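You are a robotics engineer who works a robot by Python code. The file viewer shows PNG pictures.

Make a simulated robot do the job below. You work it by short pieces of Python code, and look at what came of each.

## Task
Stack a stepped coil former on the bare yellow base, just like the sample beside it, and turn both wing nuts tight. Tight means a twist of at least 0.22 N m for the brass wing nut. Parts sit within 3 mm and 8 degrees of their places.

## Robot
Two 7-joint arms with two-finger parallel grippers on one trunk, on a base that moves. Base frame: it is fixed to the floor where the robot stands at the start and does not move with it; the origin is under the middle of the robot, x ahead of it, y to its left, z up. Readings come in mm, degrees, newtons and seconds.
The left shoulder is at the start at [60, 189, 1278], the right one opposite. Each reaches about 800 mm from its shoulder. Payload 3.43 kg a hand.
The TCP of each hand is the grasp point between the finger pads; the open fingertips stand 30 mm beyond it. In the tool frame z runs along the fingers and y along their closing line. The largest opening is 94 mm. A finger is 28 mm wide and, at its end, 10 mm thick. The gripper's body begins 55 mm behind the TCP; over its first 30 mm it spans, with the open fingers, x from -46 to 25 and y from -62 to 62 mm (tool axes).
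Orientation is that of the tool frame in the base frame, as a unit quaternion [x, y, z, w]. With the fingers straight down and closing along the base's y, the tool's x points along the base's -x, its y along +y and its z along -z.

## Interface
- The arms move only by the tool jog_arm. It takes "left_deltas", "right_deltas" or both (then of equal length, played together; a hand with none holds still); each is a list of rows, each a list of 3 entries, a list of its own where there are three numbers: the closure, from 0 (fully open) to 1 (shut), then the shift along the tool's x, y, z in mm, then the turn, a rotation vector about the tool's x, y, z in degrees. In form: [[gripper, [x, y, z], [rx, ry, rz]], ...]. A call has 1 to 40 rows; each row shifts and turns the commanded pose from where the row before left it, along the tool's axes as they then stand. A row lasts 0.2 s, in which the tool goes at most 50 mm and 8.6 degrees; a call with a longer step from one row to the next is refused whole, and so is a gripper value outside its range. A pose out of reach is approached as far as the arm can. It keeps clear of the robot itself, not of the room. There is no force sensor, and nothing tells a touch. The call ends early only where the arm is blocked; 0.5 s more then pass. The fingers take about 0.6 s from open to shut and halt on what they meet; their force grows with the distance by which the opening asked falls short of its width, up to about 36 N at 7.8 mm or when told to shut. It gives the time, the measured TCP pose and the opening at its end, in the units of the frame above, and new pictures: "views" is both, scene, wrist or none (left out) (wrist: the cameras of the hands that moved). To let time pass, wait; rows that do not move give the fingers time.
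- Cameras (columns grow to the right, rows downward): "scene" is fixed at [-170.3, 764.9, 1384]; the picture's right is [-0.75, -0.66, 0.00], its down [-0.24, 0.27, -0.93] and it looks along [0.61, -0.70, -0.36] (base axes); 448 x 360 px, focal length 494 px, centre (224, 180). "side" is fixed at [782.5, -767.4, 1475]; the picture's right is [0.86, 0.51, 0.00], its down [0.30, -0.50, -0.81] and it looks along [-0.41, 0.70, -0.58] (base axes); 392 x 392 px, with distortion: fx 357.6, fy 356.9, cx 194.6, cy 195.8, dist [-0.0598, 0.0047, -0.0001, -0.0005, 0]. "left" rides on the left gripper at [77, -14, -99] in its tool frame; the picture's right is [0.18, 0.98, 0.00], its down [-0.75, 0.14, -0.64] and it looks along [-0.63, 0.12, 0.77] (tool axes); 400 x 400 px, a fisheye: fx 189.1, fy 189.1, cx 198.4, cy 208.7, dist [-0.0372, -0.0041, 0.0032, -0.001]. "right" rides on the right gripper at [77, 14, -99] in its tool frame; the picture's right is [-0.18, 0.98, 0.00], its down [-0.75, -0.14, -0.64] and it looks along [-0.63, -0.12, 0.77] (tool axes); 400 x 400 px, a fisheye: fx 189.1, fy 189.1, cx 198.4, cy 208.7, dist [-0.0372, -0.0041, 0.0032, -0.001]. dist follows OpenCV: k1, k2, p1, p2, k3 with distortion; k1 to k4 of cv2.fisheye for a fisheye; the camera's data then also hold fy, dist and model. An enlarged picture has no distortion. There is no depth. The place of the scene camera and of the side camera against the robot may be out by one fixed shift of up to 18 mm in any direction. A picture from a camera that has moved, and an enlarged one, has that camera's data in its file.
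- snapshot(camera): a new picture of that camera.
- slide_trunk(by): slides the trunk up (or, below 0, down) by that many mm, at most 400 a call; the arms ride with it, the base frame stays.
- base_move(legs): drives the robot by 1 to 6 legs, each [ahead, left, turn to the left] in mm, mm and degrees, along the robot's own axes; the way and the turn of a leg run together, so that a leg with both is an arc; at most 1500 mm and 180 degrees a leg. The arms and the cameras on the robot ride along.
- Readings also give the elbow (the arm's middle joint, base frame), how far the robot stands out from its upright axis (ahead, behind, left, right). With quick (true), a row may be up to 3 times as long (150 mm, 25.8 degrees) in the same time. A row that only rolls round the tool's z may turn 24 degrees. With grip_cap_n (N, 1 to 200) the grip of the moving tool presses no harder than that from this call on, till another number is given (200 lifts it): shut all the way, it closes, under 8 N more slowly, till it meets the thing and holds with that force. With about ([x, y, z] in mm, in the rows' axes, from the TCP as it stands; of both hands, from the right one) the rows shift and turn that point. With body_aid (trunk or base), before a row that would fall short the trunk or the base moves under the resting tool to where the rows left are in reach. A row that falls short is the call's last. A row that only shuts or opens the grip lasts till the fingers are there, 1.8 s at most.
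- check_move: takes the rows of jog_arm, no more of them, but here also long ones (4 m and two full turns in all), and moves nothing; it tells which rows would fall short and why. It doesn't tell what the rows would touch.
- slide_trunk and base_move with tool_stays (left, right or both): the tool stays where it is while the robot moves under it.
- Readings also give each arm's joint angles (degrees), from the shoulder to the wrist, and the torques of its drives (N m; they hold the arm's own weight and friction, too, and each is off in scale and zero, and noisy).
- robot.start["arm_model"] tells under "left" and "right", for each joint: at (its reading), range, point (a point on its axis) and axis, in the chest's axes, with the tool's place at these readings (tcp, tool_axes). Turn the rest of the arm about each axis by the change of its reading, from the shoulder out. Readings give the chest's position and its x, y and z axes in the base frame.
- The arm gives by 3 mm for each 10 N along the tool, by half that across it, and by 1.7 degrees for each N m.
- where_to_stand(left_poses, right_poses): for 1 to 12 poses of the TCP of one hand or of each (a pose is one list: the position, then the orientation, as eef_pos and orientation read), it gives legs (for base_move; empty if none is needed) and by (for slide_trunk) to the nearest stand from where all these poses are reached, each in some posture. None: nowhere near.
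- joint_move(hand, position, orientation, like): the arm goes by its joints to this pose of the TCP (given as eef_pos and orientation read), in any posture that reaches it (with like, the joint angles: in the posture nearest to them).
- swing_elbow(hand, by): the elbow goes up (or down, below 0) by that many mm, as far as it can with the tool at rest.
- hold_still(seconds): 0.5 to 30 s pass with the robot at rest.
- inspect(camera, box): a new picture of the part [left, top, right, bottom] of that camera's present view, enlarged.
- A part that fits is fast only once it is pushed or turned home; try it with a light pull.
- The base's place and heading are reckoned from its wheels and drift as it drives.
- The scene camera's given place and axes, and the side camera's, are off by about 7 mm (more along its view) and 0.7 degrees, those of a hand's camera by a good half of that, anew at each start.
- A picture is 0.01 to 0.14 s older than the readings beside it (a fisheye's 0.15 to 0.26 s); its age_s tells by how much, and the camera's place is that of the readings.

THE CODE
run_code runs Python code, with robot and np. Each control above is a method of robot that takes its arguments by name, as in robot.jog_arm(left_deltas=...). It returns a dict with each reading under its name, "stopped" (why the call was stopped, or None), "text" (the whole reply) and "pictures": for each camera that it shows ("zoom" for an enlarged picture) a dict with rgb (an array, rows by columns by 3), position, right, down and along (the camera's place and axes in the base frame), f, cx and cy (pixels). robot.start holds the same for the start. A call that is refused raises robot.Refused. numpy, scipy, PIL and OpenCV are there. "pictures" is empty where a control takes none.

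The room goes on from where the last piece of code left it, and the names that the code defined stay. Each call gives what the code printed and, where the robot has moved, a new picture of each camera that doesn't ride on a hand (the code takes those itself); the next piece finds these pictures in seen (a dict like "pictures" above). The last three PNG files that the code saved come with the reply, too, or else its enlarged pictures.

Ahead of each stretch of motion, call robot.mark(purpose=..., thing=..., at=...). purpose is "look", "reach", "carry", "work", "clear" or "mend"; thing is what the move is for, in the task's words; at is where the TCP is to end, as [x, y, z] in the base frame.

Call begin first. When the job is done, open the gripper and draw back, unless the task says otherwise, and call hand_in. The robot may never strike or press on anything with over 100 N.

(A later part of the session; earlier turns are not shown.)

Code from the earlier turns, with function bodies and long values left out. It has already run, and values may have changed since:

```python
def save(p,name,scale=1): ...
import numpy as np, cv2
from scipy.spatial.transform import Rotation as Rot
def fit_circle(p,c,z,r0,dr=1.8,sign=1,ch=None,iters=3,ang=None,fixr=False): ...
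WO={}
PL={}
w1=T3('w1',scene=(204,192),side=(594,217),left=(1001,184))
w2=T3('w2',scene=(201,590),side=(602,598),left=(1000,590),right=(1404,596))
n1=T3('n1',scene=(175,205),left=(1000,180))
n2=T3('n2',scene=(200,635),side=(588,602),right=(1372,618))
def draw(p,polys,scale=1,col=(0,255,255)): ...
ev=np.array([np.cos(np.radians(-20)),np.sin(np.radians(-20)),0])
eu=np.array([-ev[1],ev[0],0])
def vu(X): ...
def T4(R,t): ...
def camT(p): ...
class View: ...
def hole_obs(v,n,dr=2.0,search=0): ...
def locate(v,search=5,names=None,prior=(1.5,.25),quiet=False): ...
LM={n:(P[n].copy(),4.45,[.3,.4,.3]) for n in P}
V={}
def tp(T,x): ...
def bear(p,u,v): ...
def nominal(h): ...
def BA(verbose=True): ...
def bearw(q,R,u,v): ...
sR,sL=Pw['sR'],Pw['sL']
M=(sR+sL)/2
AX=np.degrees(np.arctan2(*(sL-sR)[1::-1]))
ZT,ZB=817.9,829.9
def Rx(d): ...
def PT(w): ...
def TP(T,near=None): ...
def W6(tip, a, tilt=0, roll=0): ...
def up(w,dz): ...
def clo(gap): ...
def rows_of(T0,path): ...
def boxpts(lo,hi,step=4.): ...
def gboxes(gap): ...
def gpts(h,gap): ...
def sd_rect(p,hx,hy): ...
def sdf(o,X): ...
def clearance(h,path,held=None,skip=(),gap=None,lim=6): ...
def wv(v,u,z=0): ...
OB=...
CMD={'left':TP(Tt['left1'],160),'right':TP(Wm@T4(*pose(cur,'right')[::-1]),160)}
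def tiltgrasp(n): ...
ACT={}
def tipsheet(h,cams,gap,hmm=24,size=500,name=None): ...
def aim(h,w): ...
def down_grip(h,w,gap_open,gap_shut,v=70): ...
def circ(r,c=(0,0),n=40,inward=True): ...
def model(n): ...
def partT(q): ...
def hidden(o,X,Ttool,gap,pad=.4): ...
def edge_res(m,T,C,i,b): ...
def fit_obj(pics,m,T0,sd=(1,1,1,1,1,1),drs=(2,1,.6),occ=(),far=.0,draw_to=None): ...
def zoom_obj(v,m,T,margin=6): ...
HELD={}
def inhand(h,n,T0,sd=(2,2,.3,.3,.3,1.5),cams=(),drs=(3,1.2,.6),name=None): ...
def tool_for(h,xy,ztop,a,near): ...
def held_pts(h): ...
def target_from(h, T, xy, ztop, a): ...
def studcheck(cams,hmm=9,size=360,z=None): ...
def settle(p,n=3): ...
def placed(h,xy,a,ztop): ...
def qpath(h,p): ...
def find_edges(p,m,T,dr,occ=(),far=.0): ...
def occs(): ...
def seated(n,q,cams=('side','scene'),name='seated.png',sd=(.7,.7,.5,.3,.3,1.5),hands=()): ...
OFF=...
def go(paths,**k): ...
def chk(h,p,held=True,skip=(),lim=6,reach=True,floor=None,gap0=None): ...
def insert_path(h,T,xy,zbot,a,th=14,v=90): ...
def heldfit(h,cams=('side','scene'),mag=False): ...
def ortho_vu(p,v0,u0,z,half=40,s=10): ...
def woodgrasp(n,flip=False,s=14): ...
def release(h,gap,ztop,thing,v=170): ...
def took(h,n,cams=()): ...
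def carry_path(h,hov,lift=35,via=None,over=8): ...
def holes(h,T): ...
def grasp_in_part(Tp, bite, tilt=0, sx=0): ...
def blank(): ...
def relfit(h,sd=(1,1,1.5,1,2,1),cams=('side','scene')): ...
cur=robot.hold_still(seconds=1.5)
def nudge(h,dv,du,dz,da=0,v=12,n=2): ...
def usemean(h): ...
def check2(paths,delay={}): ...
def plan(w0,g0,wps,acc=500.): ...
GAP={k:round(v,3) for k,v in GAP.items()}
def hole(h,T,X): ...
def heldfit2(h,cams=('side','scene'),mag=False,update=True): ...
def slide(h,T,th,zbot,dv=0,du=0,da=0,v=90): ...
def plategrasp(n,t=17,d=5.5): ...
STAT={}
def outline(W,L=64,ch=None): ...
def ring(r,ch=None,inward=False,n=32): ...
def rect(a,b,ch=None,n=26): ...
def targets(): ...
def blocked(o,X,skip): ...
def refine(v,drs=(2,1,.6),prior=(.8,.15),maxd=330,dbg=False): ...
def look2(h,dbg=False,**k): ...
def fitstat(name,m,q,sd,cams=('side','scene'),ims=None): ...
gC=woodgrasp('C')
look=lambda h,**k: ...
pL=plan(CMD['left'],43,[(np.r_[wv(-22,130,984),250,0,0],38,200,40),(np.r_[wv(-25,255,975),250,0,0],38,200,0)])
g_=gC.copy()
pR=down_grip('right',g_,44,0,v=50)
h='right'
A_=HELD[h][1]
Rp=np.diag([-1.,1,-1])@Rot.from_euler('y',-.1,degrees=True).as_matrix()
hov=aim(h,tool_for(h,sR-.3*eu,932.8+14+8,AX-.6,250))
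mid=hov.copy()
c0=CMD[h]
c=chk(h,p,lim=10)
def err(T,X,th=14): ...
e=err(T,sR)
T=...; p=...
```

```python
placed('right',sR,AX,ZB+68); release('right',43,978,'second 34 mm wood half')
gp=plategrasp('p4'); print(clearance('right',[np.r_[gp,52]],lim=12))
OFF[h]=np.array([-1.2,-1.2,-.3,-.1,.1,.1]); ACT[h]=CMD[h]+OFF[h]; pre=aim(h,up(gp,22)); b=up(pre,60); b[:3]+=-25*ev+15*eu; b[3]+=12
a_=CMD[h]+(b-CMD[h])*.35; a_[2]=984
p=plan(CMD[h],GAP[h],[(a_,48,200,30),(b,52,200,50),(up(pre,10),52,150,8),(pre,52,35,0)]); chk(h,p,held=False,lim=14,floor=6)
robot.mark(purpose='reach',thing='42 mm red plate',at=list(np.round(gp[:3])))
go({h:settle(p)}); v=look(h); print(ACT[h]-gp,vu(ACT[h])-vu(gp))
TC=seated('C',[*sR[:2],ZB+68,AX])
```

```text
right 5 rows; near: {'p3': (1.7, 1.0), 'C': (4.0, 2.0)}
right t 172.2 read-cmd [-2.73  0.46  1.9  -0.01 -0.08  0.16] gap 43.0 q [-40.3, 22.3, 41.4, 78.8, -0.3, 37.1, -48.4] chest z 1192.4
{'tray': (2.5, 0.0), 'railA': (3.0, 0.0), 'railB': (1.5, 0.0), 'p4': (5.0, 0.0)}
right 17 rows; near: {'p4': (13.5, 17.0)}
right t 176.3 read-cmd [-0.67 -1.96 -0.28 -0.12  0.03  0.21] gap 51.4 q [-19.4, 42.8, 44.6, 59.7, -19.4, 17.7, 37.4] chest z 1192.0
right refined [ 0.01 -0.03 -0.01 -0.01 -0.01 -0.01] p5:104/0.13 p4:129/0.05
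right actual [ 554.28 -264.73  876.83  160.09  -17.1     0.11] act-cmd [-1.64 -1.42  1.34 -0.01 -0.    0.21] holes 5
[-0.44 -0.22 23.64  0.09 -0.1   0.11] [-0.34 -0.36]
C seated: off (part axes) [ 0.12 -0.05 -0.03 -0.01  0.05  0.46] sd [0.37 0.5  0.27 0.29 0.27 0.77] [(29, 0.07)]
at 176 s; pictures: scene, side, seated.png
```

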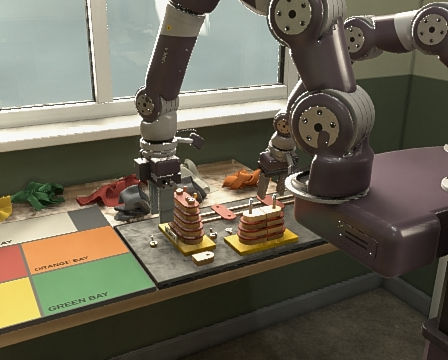

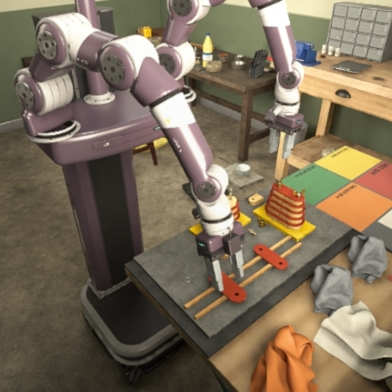

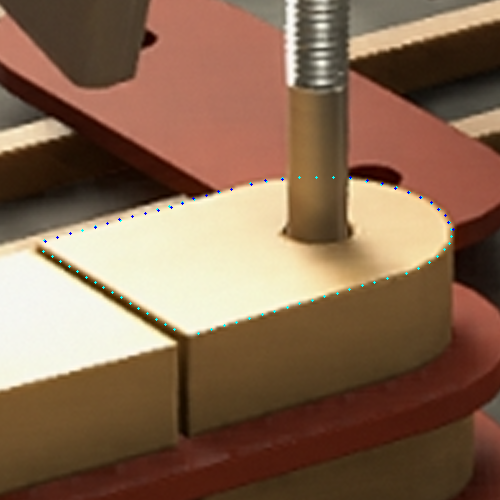

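```python
nudge(h,0,0,-23.9,v=40,n=1); go({h:settle(np.array([np.r_[CMD[h],0]]),1)}); took(h,'p4',cams=('side',)); print(ACT[h]-gp)
assert 39<cur['right_finger_gap']<43 and HELD[h][1][2,3]<26
OFF[h]=np.array([-1.5,-.3,-.3,-.12,0,.1]); ACT[h]=CMD[h]+OFF[h]
hov=aim(h,tool_for(h,M+.5*eu,932.8+4+7,AX,250)); print(hov)
c0=CMD[h]; via=np.r_[wv(85,-70,hov[2]+12),205,-17,0]
p=plan(c0,0,[(up(c0,35),0,110,25),(via,0,200,50),(up(hov,10),0,170,7),(hov,0,30,0)]); c=chk(h,p,lim=10)
assert all(d>4 or i<1.5 for d,i in c.values())
robot.mark(purpose='carry',thing='42 mm red plate',at=list(np.round(hov[:3])))
go({h:settle(p)}); look(h); T=heldfit2(h); holes(h,T)
```

```text
right t 177.5 read-cmd [-2.18 -0.37  0.52 -0.12  0.03  0.21] gap 51.3 q [-19.5, 46.9, 45.0, 56.7, -21.1, 16.4, 39.2] chest z 1192.0
right t 178.2 read-cmd [-1.78 -0.67  0.62 -0.08 -0.15 -0.17] gap 40.5 q [-19.3, 46.8, 44.9, 57.0, -20.5, 15.8, 38.6] chest z 1191.9
right refined [-0.02  0.08 -0.01  0.02 -0.   -0.01] p5:103/0.14
right actual [ 554.58 -264.03  853.2   160.08  -17.19   -0.2 ] act-cmd [-1.34 -0.72  1.62 -0.02 -0.09 -0.1 ] holes 3
p4 at [ 559.67 -265.93  830.07   -0.01   -0.24  -19.87] shift [ 0.87  0.35  0.13  0.03 -0.23  0.13] [(133, 0.06), (68, 0.23)]
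  in tool [ 1.64 -0.14 23.7 ] gap 40.5
[-0.14  0.48  0.02  0.08 -0.19 -0.2 ]
[446.02 -82.94 967.25 249.97 -16.96  -0.28]
right 17 rows; near: {'tray': (0.6, 0.0), 'railA': (1.7, 0.0), 'railB': (0.0, 0.0), 'held-tray': (6.1, 0.0), 'held-railA': (-1.9, 0.0), 'held-railB': (-1.8, 0.0), 'held-sR': (7.0, 17.0), 'held-sL': (7.0, 17.0)}
right t 182.3 read-cmd [-1.27  0.45 -1.25 -0.07  0.08  0.39] gap 40.5 q [-35.0, 15.1, 55.4, 75.1, 30.7, 27.8, -81.1] chest z 1192.0
right refined [-0.1  -0.6   0.28 -0.09 -0.03 -0.03] base:42/0.14 E:84/0.09 p5:126/0.05
right actual [444.33 -83.15 965.84 249.98 -16.99   0.01] act-cmd [-1.69 -0.21 -1.41  0.01 -0.04  0.29] holes 3
p4 in-hand shift [-0.79  0.02  0.74  0.1   0.51 -0.17] [(121, 0.09), (53, 0.07), (22, 0.18)] gap 40.5
  hole-stud v,u,z [-0.22 -0.29  6.94]
  hole-stud v,u,z [-0.1  -0.29  6.41]
at 182 s; pictures: scene, side, fit_right.png, fit.png
```

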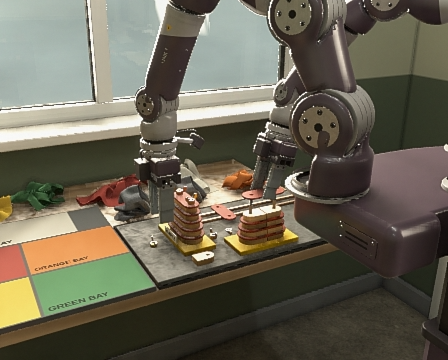

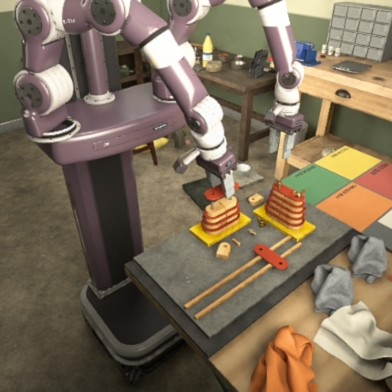

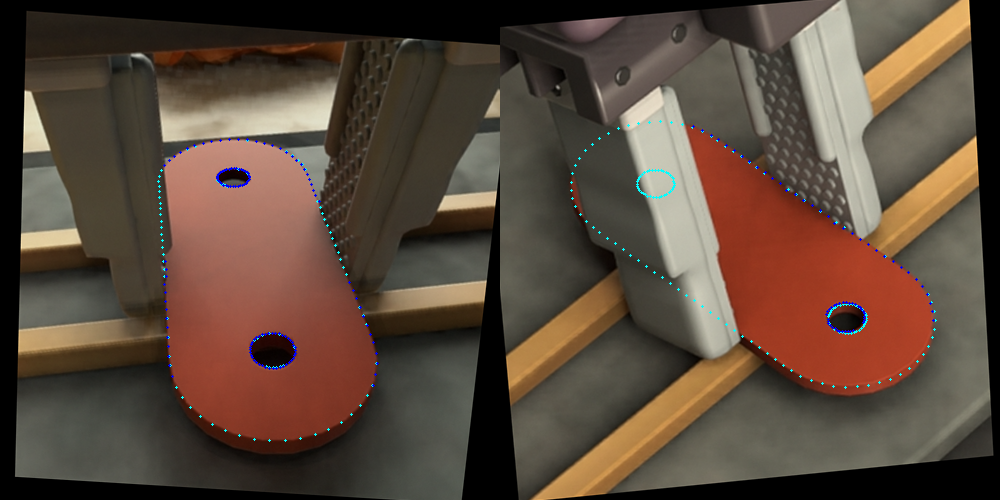

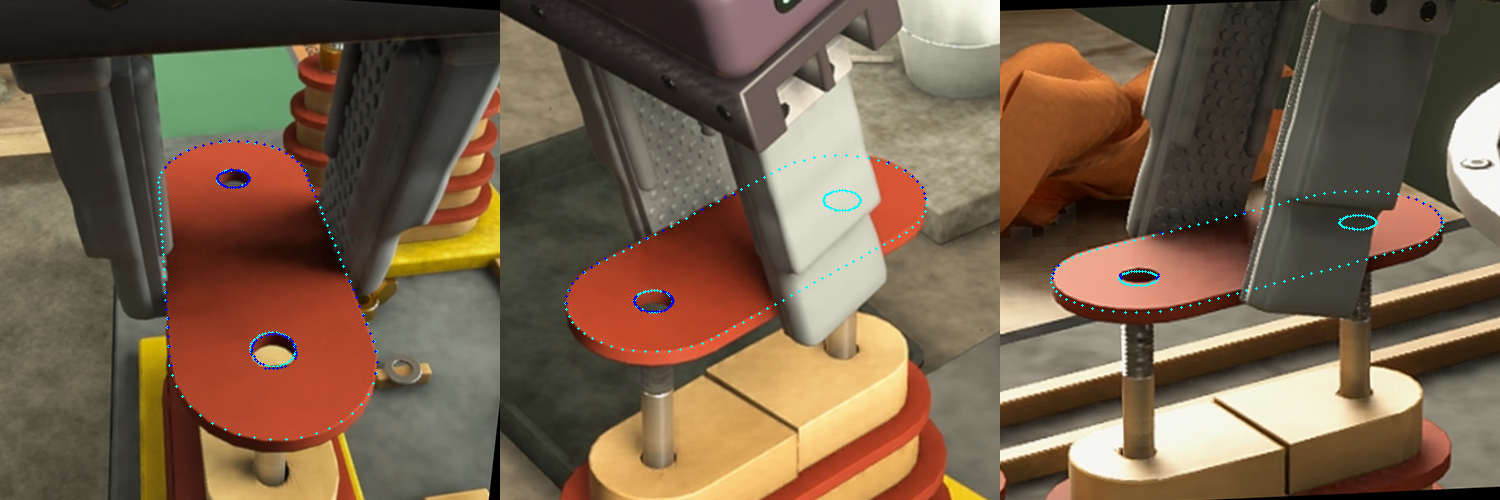

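```python
def perr(T): 
    s_=np.sign(T[:3,0]@eu); return np.array([[(tp(T,[32*k*s_,0,-4])-X)@a for a in (ev,eu,[0,0,1])] for k,X in ((-1,sR),(1,sL))])
nudge(h,0,0,-5.7,v=20,n=2); look(h); T=heldfit2(h); holes(h,T); e=perr(T)
if np.hypot(e[:,0],e[:,1]).max()<1.15:
    e=e.mean(0); p=slide(h,T,4,ZB+68-.8,dv=-.5*e[0],du=-.5*e[1]); chk(h,p,skip=('held-sR','held-sL'),lim=5)
    go({h:settle(p,2)}); look(h); T=heldfit2(h,mag=True); print('top',T[2,3],'want',ZB+72,cur['right_joint torques'])
```

```text
right t 183.2 read-cmd [-2.07 -0.36 -0.55 -0.07  0.08  0.39] gap 40.5 q [-35.1, 15.6, 56.0, 74.7, 31.4, 27.1, -81.8] chest z 1192.0
right refined [-0.11 -0.57  0.32 -0.08 -0.03 -0.03] base:41/0.14 E:84/0.05 p5:125/0.04
right actual [443.91 -83.19 960.37 249.93 -17.06   0.04] act-cmd [-2.11 -0.25 -1.18 -0.04 -0.1   0.32] holes 3
p4 in-hand shift [-1.03 -0.03  0.77  0.34  0.34 -0.13] [(126, 0.08), (57, 0.13), (62, 0.06)] gap 40.5
  hole-stud v,u,z [-0.56 -0.67  1.38]
  hole-stud v,u,z [-0.43 -0.66  1.11]
right 6 rows; near: {'C': (3.3, 5.5), 'H': (3.3, 5.0), 'held-H': (-1.6, 6.0), 'held-C': (-1.7, 6.0)}
right t 184.9 read-cmd [-2.22 -0.68 -1.05 -0.08  0.18  0.32] gap 40.5 q [-35.0, 20.6, 58.8, 70.3, 35.0, 24.5, -86.0] chest z 1192.0
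right refined [-0.28  0.05 -0.41 -0.06  0.08  0.07] base:29/0.26 sL:31/0.04 E:84/0.08 F:8/0.03 p5:124/0.05
right actual [444.57 -83.55 924.32 249.89 -16.93  -0.24] act-cmd [-1.79 -0.84 -0.33 -0.08  0.03  0.04] holes 3
p4 in-hand shift [-0.63  0.06  0.39 -0.12 -0.    0.02] [(48, 0.05), (28, 0.09), (19, 0.06)] gap 40.5
top 901.5545861683955 want 901.9 [0.51, -12.17, -9.6, -3.94, 0.11, -0.02, 0.1]
at 185 s; pictures: scene, side, fit.png
```

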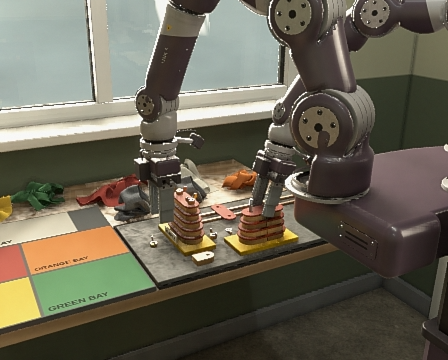

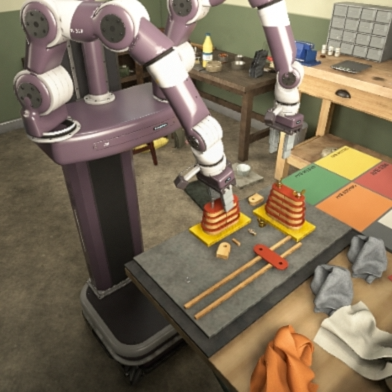

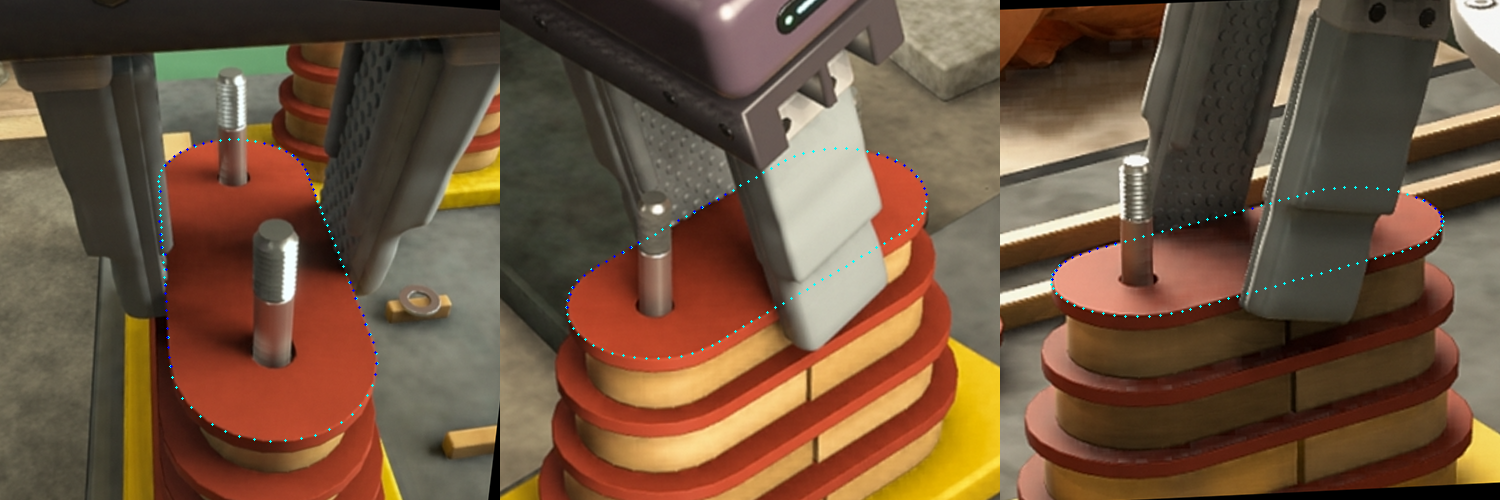

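```python
placed('right',M,AX,ZB+72); release('right',51,976,'42 mm red plate')
gE=woodgrasp('E',flip=True); gE[3]+=360; gE[2]-=1; print(gE,clearance('right',[np.r_[gE,38]],lim=25))
OFF[h]=np.array([-1.2,-.8,0,-.1,.1,.1]); ACT[h]=CMD[h]+OFF[h]; pre=aim(h,up(gE,24)); b=pre.copy(); b[2]=968; b[3]-=6; b[4]=-3
p=plan(CMD[h],GAP[h],[(b,40,200,30),(up(pre,10),38,170,8),(pre,38,35,0)]); chk(h,p,held=False,lim=18,floor=6)
robot.mark(purpose='reach',thing='28 mm wood half',at=list(np.round(gE[:3])))
go({h:settle(p)}); v=look(h); print(ACT[h]-gE,vu(ACT[h])-vu(gE)); save(v.raw,'right.png',2)
```

```text
right 5 rows; near: {}
right t 186.5 read-cmd [-0.82  0.62 -3.   -0.08  0.18  0.32] gap 50.8 q [-35.2, 14.7, 54.4, 75.5, 29.5, 28.7, -79.6] chest z 1192.0
[ 501.   -168.34  850.9   282.76    0.      0.  ] {'tray': (3.0, 0.0), 'base': (10.3, 0.0), 'st1': (20.6, 0.0), 'E': (5.0, 0.0)}
right 10 rows; near: {'sR': (8.5, 2.25), 'E': (13.9, 10.0)}
right t 189.2 read-cmd [-1.33 -0.03  1.   -0.14  0.08 -0.06] gap 39.1 q [-29.0, 42.8, 45.1, 56.5, 0.0, 35.7, -93.3] chest z 1192.0
right refined [-0.04  0.08 -0.06  0.01  0.01  0.04] base:6/0.04 E:79/0.05 p5:117/0.05
right actual [ 500.88 -167.82  875.75  282.62   -0.02   -0.28] act-cmd [-1.33 -0.28  0.85 -0.23  0.08 -0.18] holes 3
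[-0.13  0.52 24.85 -0.13 -0.02 -0.28] [-0.3   0.45]
at 189 s; pictures: scene, side, right.png
```

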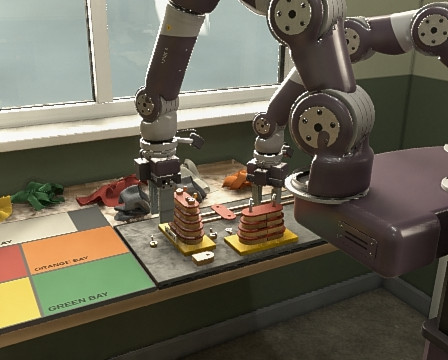

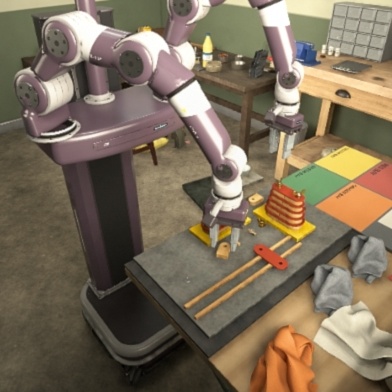

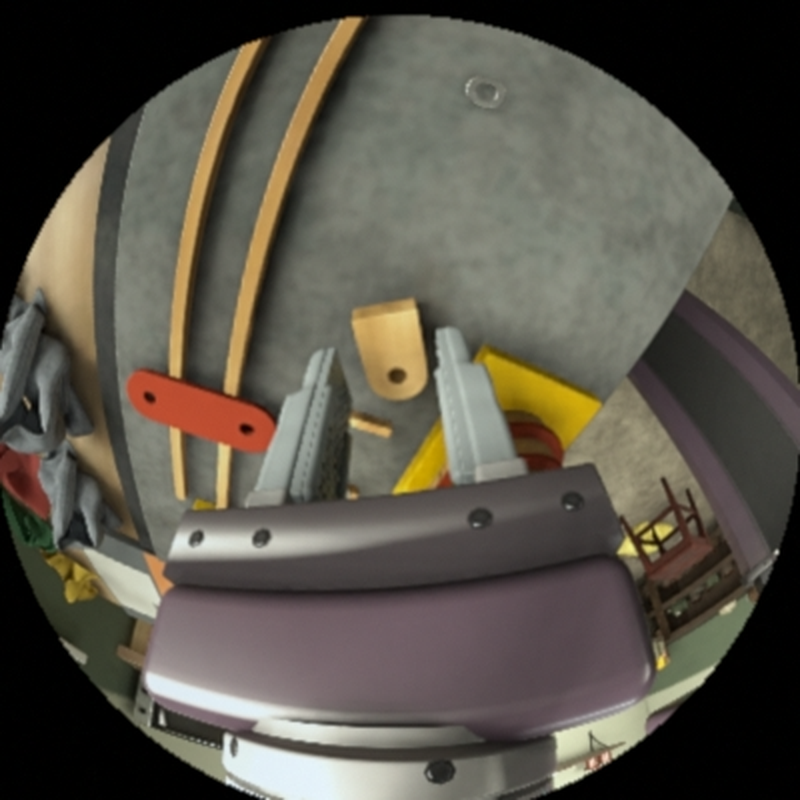

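```python
def padfix(h,y=0):
    n,A_=HELD[h]; s_=np.sign(A_[0,0]); pitch=np.degrees(np.arcsin(A_[2,0]))
    Rp=np.diag([s_,-s_,-1.]); x=np.array([s_*np.cos(np.radians(pitch)),0,np.sin(np.radians(pitch))]); yv=Rp[:,1]; HELD[h]=(n,T4(np.stack([x,yv,np.cross(x,yv)],1),[A_[0,3],y,A_[2,3]]))
nudge(h,0,0,-24.6,v=45,n=1); go({h:settle(np.array([np.r_[CMD[h],0]]),1)}); took(h,'E',cams=('side',)); padfix(h,-.2)
assert 25<cur['right_finger_gap']<29
OFF[h]=np.array([-1.,.2,-.4,-.1,.1,0]); ACT[h]=CMD[h]+OFF[h]
hov=aim(h,tool_for(h,sL+.3*eu,932.8+14+8,AX+180,250)); print(hov)
c0=CMD[h].copy(); a_=c0.copy(); a_[:3]+=-8*ev+18*eu; a_[2]=hov[2]+14; a_[3]-=10
p=plan(c0,0,[(up(c0,35),0,120,25),(a_,0,200,30),(up(hov,10),0,170,7),(hov,0,30,0)]); c=chk(h,p,lim=14)
assert all(d>5 or i<1.5 for d,i in c.values())
robot.mark(purpose='carry',thing='28 mm wood half',at=list(np.round(hov[:3])))
go({h:settle(p)}); look(h); T=heldfit2(h); hole(h,T,sL)
```

```text
right t 190.6 read-cmd [-1.53 -0.04 -1.4  -0.14  0.08 -0.06] gap 39.1 q [-28.9, 47.2, 44.8, 54.1, 0.0, 33.9, -93.4] chest z 1192.0
right t 191.4 read-cmd [-0.83 -0.83 -3.4  -0.14  0.08 -0.06] gap 27.0 q [-28.9, 47.5, 44.7, 53.9, 0.0, 33.9, -93.4] chest z 1192.0
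right refined [ 0.03 -0.04 -0.15 -0.02  0.01  0.02] p5:124/0.08
right actual [ 501.31 -168.22  848.63  282.63   -0.12   -0.2 ] act-cmd [-0.9  -0.68 -1.67 -0.23 -0.02 -0.1 ] holes 2
E at [ 498.34 -154.58  831.86   -0.02   -0.03  -77.26] shift [-0.01  0.44 -0.02  0.   -0.04 -0.02] [(70, 0.05), (69, 0.09)]
  in tool [-13.93  -0.15  16.79] gap 27.0
[453.36 -61.64 971.96 249.99  -0.25  -0.  ]
right 12 rows; near: {'tray': (2.0, 0.0), 'held-tray': (1.2, 0.0), 'held-sL': (8.0, 12.0), 'sL': (13.2, 12.0)}
right t 194.5 read-cmd [-1.5  -0.12 -2.46  0.28  0.19 -0.09] gap 27.0 q [-43.8, 25.0, 46.7, 65.7, 0.1, 42.5, -46.0] chest z 1190.9
right refined [ 0.06 -0.28  0.61 -0.01 -0.08 -0.01] base:61/0.07 sR:24/0.19 p5:129/0.05
right actual [452.17 -61.89 969.82 250.03  -0.14  -0.06] act-cmd [-1.19 -0.25 -2.13  0.04  0.11 -0.06] holes 2
E in-hand shift [-0.03 -0.08  0.19  0.06 -0.31 -0.15] [(64, 0.05), (8, 0.1), (11, 0.18)] gap 27.0
  hole-stud v,u,z [-0.16 -0.24  6.49] tilt [-0.    0.32] yaw -0.01
at 195 s; pictures: scene, side, fit_right.png, fit.png
```

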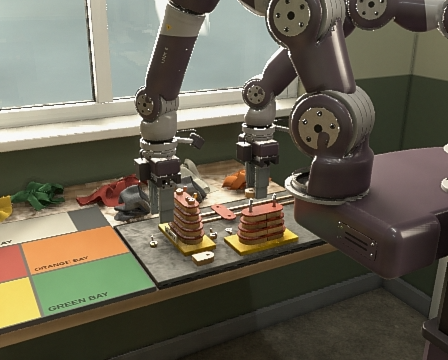

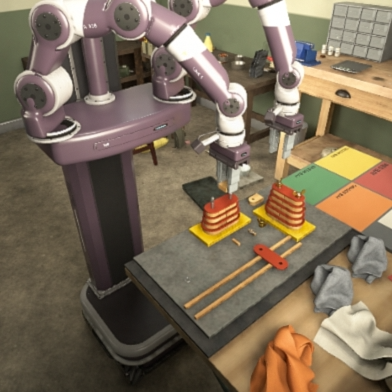

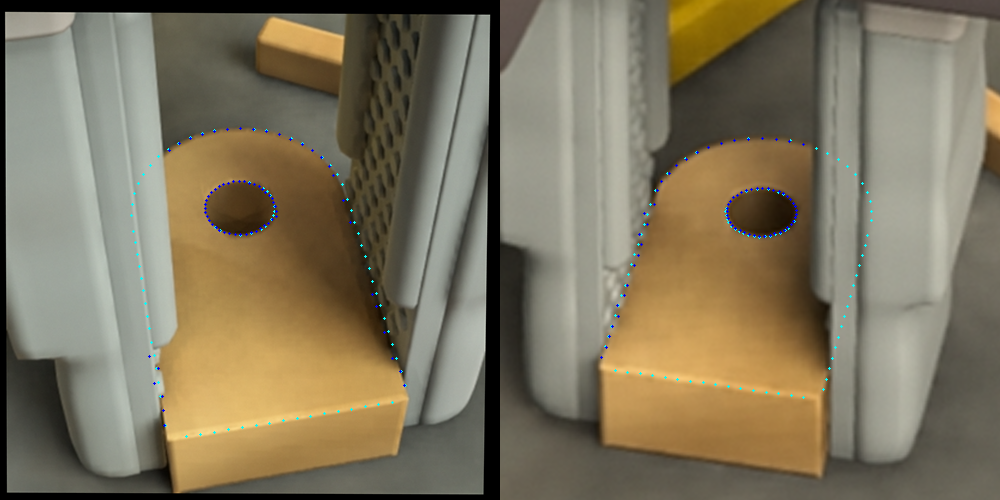

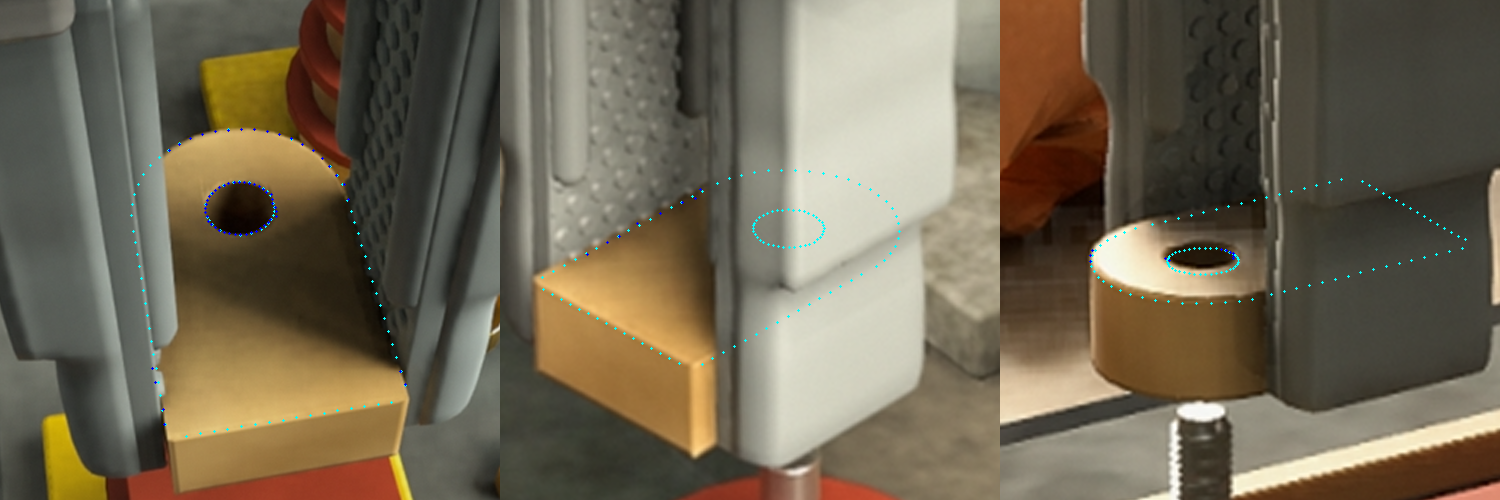

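```python
h='right'
robot.mark(purpose='carry',thing='28 mm wood half',at=[453,-61,926])
nudge(h,0.1,0.3,-5.0,n=3)
look(h); T=heldfit2(h); hole(h,T,sL)
```

```text
right t 195.8 read-cmd [-1.5  -0.57 -0.16  0.28  0.19 -0.09] gap 27.0 q [-43.9, 25.5, 46.9, 65.6, 0.1, 41.9, -46.0] chest z 1190.9
right refined [ 0.17 -0.62  1.07 -0.05 -0.15 -0.06] base:61/0.08 sR:25/0.19 p5:129/0.04
right actual [451.99 -61.56 965.47 250.07  -0.11  -0.08] act-cmd [-1.57 -0.17 -1.49  0.07  0.15 -0.08] holes 2
E in-hand shift [ 0.32 -0.07  0.64  0.11 -0.57 -0.36] [(64, 0.07), (5, 0.18), (36, 0.11)] gap 27.0
  hole-stud v,u,z [-0.43 -0.42  2.59] tilt [-0.03  0.62] yaw -0.19
at 196 s; pictures: scene, side, fit.png
```

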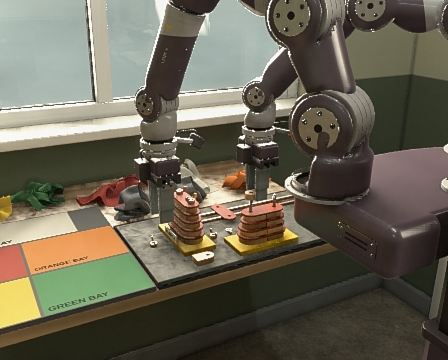

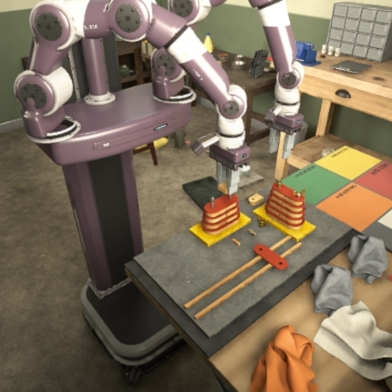

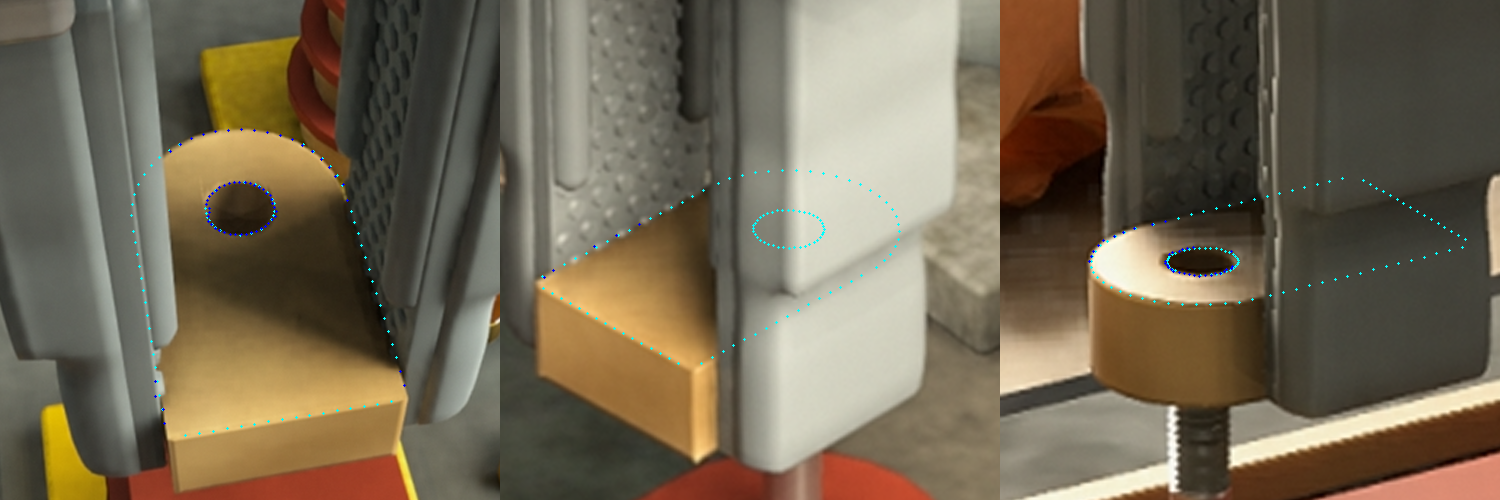

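```python
p=slide(h,T,14,ZB+72-.3,dv=.3,du=.5); go({h:settle(p,2)})
look(h); T=heldfit2(h); hole(h,T,np.r_[sL[:2],ZB+72])
```

```text
right t 197.5 read-cmd [-1.66  0.66 -3.31  0.28  0.19 -0.09] gap 27.0 q [-43.8, 30.4, 47.7, 63.3, 0.1, 38.6, -46.2] chest z 1190.9
right refined [ 0.02  0.15 -0.08  0.02  0.    0.01] base:46/0.11 sR:27/0.12 sL:18/0.24 p5:130/0.05
right actual [453.41 -61.46 931.7  250.11  -0.05  -0.1 ] act-cmd [-0.6  -0.43 -1.52  0.11  0.2  -0.1 ] holes 2
E in-hand shift [ 0.3   0.2   0.42  0.09  0.34 -0.52] [(36, 0.13), (7, 0.17), (31, 0.11)] gap 27.0
  hole-stud v,u,z [ 1.11  0.38 -0.57] tilt [ 0.01 -0.24] yaw -0.31
at 198 s; pictures: scene, side, fit.png
```

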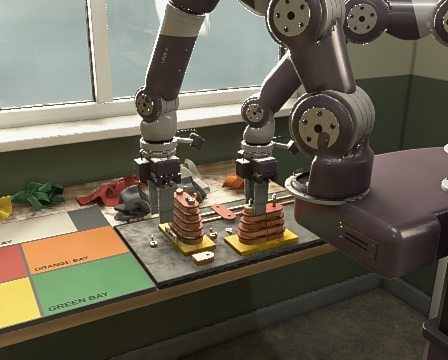

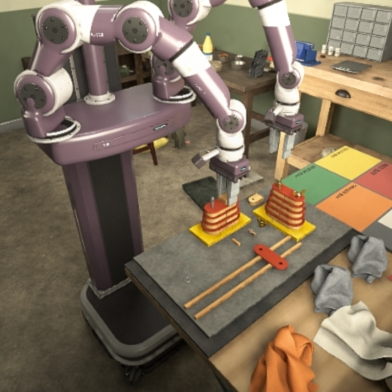

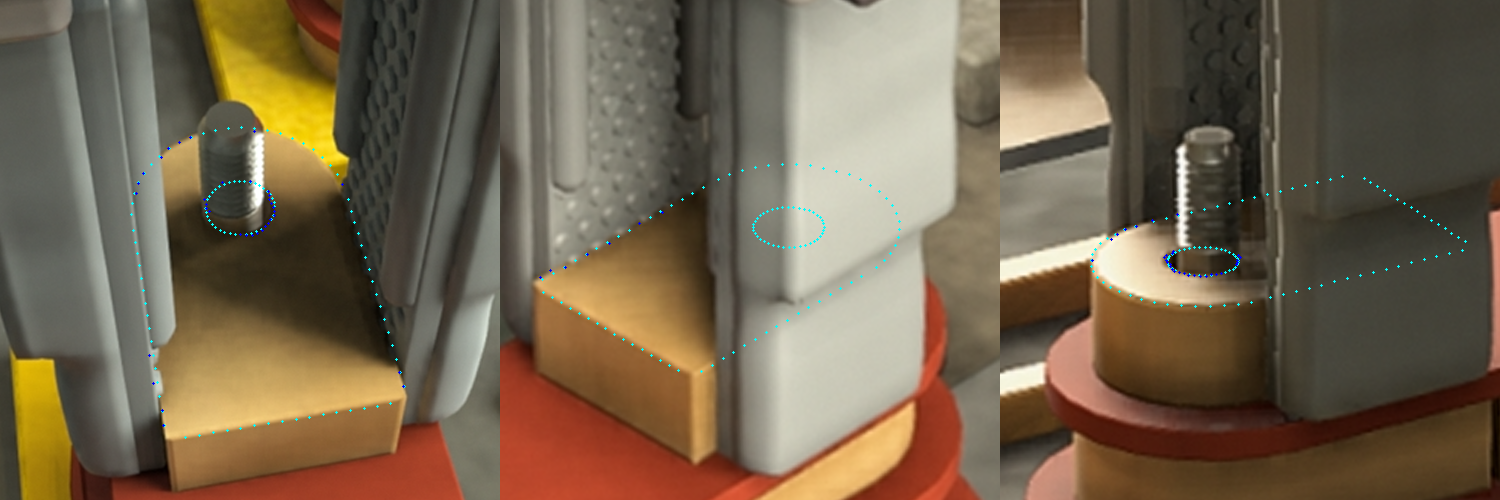

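```python
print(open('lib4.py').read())
for k,v in OB.items(): print(k,v)
print(w1,w2,n1,n2, vu(w1),vu(w2),vu(n1),vu(n2))
print(cur['text'])
print(STAT.keys(), LM.keys(), WO['F'], PL['p5'])
```

```text
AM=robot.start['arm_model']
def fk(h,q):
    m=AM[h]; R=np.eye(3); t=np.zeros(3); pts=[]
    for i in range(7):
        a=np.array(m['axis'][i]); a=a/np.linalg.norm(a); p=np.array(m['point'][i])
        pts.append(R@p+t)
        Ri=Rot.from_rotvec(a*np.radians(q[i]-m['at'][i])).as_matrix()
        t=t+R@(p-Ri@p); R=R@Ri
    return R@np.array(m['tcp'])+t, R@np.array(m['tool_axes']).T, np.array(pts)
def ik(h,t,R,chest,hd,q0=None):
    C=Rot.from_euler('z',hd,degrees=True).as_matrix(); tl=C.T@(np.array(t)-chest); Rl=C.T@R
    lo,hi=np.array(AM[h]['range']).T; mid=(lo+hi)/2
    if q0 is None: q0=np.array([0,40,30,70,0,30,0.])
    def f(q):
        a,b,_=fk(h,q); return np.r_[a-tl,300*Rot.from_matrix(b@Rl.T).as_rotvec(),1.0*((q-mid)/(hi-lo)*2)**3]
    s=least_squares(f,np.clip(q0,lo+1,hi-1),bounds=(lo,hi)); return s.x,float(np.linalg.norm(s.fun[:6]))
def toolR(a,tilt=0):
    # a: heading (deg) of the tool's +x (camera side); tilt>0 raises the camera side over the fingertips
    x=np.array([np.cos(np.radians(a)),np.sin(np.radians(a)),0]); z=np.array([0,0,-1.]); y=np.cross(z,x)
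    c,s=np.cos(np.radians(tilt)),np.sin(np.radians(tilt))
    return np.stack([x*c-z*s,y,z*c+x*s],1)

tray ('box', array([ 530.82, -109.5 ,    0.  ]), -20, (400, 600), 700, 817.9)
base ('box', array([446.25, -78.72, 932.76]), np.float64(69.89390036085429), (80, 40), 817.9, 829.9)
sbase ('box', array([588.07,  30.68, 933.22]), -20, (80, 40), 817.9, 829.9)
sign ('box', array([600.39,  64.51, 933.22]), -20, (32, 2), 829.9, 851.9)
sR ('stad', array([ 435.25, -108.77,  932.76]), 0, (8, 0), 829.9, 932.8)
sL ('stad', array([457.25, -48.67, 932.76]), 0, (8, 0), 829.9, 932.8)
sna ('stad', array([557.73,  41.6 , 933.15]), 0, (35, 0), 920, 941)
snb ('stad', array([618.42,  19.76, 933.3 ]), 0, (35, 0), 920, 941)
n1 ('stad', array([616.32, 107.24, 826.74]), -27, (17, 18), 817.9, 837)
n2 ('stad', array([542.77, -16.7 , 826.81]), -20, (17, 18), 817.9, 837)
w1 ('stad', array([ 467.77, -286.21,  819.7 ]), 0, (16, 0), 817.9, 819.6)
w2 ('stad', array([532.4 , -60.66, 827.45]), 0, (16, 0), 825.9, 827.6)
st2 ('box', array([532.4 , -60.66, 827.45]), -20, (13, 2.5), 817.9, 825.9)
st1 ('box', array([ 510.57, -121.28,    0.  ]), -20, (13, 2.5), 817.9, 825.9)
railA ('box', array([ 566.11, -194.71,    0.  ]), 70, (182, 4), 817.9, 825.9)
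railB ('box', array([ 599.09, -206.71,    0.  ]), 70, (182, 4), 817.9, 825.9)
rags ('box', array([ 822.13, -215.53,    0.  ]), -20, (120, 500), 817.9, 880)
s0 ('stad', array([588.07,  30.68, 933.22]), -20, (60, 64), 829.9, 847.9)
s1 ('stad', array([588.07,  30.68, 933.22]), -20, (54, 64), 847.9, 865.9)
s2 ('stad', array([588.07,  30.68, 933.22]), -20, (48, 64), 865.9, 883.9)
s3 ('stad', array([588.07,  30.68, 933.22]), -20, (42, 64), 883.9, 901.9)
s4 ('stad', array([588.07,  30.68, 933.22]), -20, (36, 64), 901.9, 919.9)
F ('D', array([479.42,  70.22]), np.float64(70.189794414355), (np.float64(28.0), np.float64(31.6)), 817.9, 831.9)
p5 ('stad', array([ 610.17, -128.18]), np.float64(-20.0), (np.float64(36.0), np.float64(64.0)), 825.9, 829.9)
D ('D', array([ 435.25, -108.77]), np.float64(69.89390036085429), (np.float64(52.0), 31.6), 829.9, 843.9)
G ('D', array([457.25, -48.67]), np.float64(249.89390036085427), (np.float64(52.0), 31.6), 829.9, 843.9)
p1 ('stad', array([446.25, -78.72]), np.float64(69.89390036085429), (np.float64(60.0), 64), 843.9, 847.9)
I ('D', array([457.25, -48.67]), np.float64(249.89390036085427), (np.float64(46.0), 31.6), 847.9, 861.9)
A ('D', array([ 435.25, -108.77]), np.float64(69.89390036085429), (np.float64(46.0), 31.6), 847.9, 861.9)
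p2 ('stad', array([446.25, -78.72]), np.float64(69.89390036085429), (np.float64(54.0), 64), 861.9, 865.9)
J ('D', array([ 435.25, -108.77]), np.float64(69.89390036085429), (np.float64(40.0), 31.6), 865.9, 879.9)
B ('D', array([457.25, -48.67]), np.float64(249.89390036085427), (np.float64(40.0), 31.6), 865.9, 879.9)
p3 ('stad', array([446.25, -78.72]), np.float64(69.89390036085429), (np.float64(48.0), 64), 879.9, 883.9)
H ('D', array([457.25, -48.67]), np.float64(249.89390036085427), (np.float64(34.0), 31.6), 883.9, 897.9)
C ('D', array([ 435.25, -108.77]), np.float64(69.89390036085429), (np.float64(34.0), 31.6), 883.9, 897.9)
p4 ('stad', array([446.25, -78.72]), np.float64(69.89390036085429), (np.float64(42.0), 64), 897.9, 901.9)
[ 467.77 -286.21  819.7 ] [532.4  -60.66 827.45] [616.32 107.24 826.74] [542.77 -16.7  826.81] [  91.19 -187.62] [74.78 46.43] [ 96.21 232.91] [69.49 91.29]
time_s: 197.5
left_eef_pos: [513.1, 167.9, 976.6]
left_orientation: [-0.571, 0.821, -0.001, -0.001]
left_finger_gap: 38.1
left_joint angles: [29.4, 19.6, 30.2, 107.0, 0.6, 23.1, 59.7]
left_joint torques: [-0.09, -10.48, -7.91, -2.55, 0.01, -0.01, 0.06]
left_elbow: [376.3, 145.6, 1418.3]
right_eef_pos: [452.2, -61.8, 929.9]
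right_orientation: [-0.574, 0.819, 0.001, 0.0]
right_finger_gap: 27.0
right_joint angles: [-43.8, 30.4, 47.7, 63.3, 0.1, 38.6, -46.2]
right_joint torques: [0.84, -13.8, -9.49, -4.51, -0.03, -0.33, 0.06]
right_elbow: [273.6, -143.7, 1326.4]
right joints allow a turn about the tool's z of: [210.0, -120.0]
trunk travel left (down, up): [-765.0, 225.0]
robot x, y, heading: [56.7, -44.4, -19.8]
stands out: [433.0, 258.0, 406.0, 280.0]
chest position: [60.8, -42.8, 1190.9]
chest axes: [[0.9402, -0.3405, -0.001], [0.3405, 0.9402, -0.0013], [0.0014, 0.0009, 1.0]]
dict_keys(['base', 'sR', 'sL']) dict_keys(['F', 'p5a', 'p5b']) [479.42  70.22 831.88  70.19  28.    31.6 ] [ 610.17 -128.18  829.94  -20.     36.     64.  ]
at 198 s; pictures: none, as the robot has not moved
```

```python
placed('right',sL,AX+180,ZB+86)
c0=CMD['right'].copy(); top=c0.copy(); top[2]=980
OFFw=np.array([-2.5,-3,-1,0,0,0])
wh=W6(np.r_[w1[:2],ZT+22],300)-OFFw
mid=wh.copy(); mid[2]=975; 
pR=np.vstack([np.r_[c0,37],plan(c0,37,[(top,37,170,12),(mid,30,200,50),(wh,28,170,0)])])
chk('right',pR,held=False,lim=8)
gF=woodgrasp('F'); print(gF)
offL=np.array([-1.4,.4,1,0,0,0])
hF=up(gF,24)-offL; m=hF.copy(); m[2]=960
pL=plan(CMD['left'],38,[(m,38,170,40),(hF,38,150,0)])
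chk('left',pL,held=False,lim=10)
for d in (0,3,5): print(d,check2({'left':pL,'right':pR},{'left':d}))
```

```text
right 14 rows; near: {'H': (3.9, 1.0), 'C': (6.4, 1.0), 'p4': (-0.2, 1.0), 'E': (3.7, 1.75)}
[484.16  83.39 851.9  250.19   0.     0.  ]
left 7 rows; near: {}
0 None
3 None
5 None
at 198 s; pictures: scene, side
```

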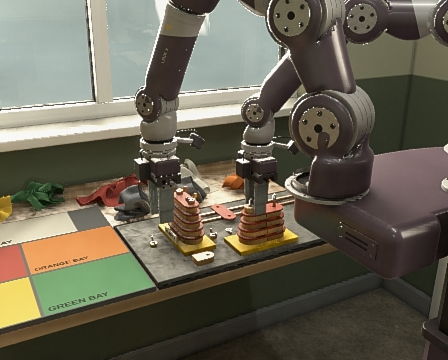

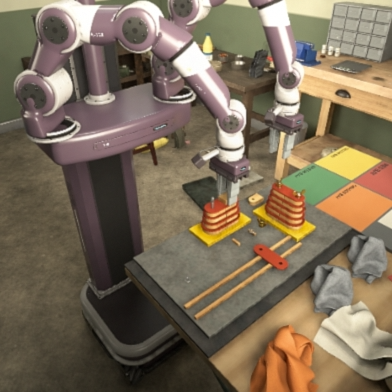

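```python
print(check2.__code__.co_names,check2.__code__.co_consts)
from scipy.spatial import cKDTree
def hands_gap(paths,delay={}):
    n=max(len(p)+delay.get(h,0) for h,p in paths.items()); P={}
    for h in ('left','right'):
        p=paths.get(h,np.r_[CMD[h],GAP[h]][None]); p=np.vstack([np.tile(np.r_[CMD[h],GAP[h]],(1+delay.get(h,0),1)),p]); P[h]=np.vstack([p,np.tile(p[-1],(max(0,n+1-len(p)),1))])
    out=[]
    for i in range(n+1):
        A,B=[tp(PT(P[h][i]),gpts(h,max(P[h][i][6],3))[::3]) for h in ('left','right')]
        out.append(round(cKDTree(A).query(B)[0].min()))
    return out
for d in (0,3,5): print(d,hands_gap({'left':pL,'right':pR},{'left':d}))
```

```text
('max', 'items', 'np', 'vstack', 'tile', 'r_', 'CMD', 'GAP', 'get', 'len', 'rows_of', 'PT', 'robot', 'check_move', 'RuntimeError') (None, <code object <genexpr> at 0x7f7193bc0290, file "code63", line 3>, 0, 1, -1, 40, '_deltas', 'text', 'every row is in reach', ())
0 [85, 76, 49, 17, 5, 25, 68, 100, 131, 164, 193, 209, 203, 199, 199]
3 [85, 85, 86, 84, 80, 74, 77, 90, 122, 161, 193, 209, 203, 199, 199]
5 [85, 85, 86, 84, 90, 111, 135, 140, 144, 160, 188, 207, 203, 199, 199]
at 198 s; pictures: none, as the robot has not moved
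```

```python
robot.mark(purpose='reach',thing='28 mm wood half (left hand); steel washer (right hand)',at=list(np.round(hF[:3])))
go({'left':settle(pL,4),'right':settle(pR,2)},delay={'left':3})
look('left'); look('right')
d=ACT['left']-up(gF,24); print('left err',d[:3]@ev,d[:3]@eu,d[2],d[3:])
Te=seated('E',[*sL[:2],ZB+86,AX+180],hands=('right',))
```

```text
left t 201.7 read-cmd [ 1.03  2.98  0.5  -0.33  0.16  0.03] gap 38.1 q [14.5, 31.3, 39.5, 103.4, 2.2, 5.8, 72.9] chest z 1190.8
right t 201.7 read-cmd [-1.16 -0.29 -1.2  -0.04  0.41 -0.03] gap 27.9 q [-14.1, 36.2, 50.5, 63.8, -0.6, 29.3, -125.2] chest z 1190.8
left refined [-0.01  0.1  -0.44 -0.01 -0.   -0.  ] F:74/0.05
left actual [485.25  84.61 876.55 249.92   0.15   0.01] act-cmd [-0.31  1.62  1.65 -0.27  0.15  0.01] holes 1
right refined [-0.06  0.03 -0.    0.    0.    0.02] p5:94/0.08
right actual [ 468.72 -283.62  870.08  300.      0.26   -0.15] act-cmd [-1.55 -0.41 -0.82  0.    0.26 -0.15] holes 2
left err 0.6062718262459962 1.5181281732250747 0.6458065551011032 [-0.27  0.15  0.01]
E seated: off (part axes) [-0.16 -0.02 -0.18  0.   -0.03  0.12] sd [0.15 0.14 0.08 0.29 0.2  0.36] [(30, 0.02), (15, 0.04)]
at 202 s; pictures: scene, side, seated.png
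```

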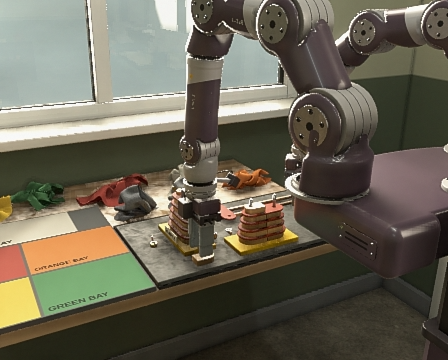

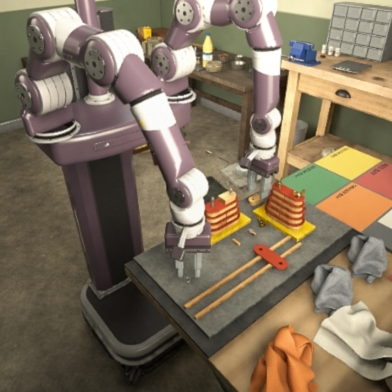

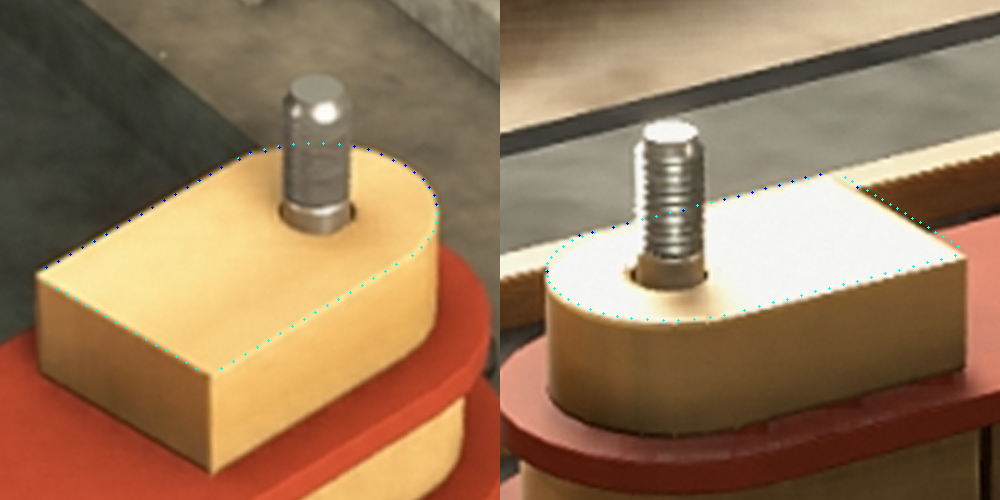

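```python
vs=View('side')
a=V['right'].crop(w1,16,500); b=vs.crop(w1,16,500); c=V['right'].crop(np.r_[w1[:2],ZT+12],45,500)
ang=np.radians(np.arange(0,360,15)); ringpts=lambda X,r: np.c_[X[0]+r*np.cos(ang),X[1]+r*np.sin(ang),0*ang+X[2]]
save(np.hstack([draw(a,[ringpts(w1,8)]),draw(b,[ringpts(w1,8)]),c['rgb']]),'w1.png')
```

```text
at 202 s; pictures: w1.png
```

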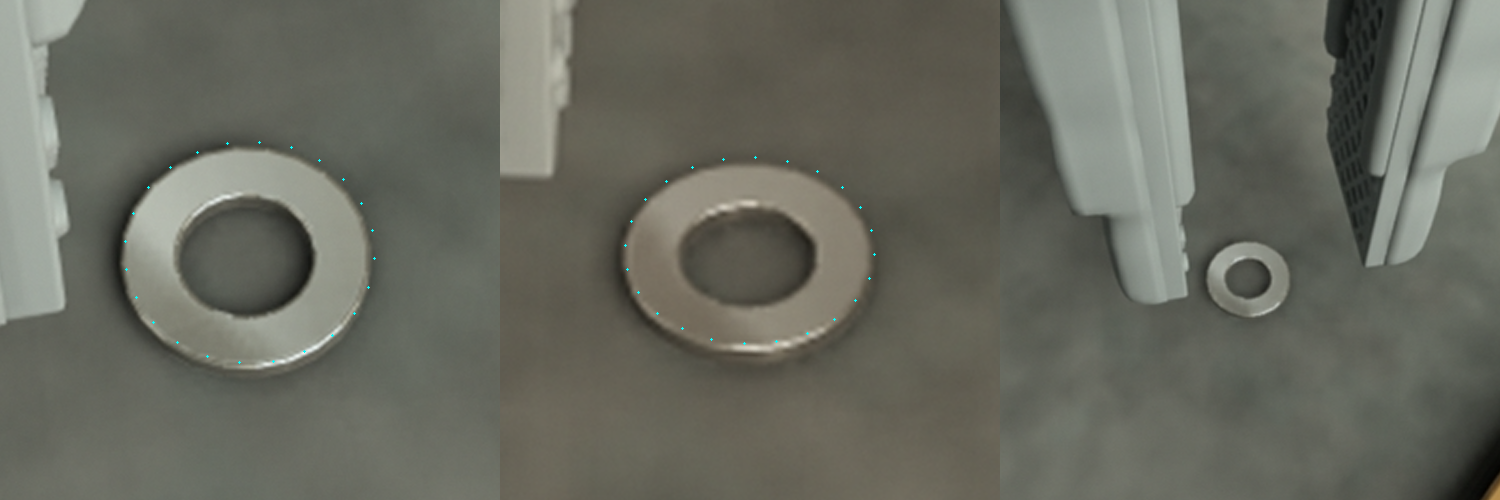

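```python
pw=V['right'].zoom(w1,14); Xw,rw,e=fit_circle(pw,w1,819.5,8,dr=1.0,sign=-1); print(Xw,rw,e)
Xi,ri,e=fit_circle(pw,Xw,819.5,4.3,dr=.8,sign=1); print(Xi,ri,e)
gw=W6(np.r_[Xw[:2],ZT-.8],300); c=aim('right',gw); c[3:]=CMD['right'][3:]
pR=plan(CMD['right'],28,[(up(c,8),24,60,4),(c,23,20,0)])
gF2=gF.copy(); cL=aim('left',gF2); cL[3:]=CMD['left'][3:]; gF2[3:]=ACT['left'][3:]; gF2[2]-=.5
pL=down_grip('left',gF2,38,0,60); chk('left',pL[:-1],held=False,lim=6)
robot.mark(purpose='reach',thing='28 mm wood half (left hand); steel washer (right hand)',at=list(np.round(gF[:3])))
go({'left':settle(pL,2),'right':settle(pR,2)})
look('right'); vs=View('side')
save(np.hstack([V['right'].crop(w1,24,600)['rgb'],vs.crop(w1,24,600)['rgb']]),'w1.png')
took('left','F')
```

```text
[ 467.68 -286.68  819.5 ] 7.916559856708691 0.0468877791494835
[ 467.63 -286.65  819.5 ] 4.383362619461297 0.04783166612625189
left 4 rows; near: {'F': (4.9, 1.75), 'tray': (3.5, 4.0)}
left t 203.8 read-cmd [-0.77  1.59 -1.15 -0.01  0.22 -0.29] gap 27.3 q [14.0, 35.8, 41.1, 100.0, 3.9, 3.3, 72.1] chest z 1190.8
right t 203.8 read-cmd [ 0.4  -1.23 -0.12  0.06  0.31 -0.08] gap 23.8 q [-13.5, 40.1, 50.4, 61.6, -0.4, 27.8, -125.9] chest z 1190.8
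right refined [-0.1   0.09  0.02  0.    0.02  0.03] p5:89/0.08
right actual [ 468.96 -286.89  848.65  300.04    0.09   -0.16] act-cmd [-0.27 -0.62  0.74  0.04  0.09 -0.16] holes 2
left refined [0. 0. 0. 0. 0. 0.] 
left actual [483.18  82.8  849.64 250.3    0.21  -0.25] act-cmd [-1.29  1.03 -0.12  0.11  0.21 -0.25] holes 0
F at [478.43  70.04 831.88   0.01  -0.01  69.48] shift [-0.5   0.87  0.   -0.   -0.01 -0.7 ] [(61, 0.08)]
  in tool [13.55  0.1  17.81] gap 27.3
at 204 s; pictures: scene, side, w1.png, fit_left.png
```

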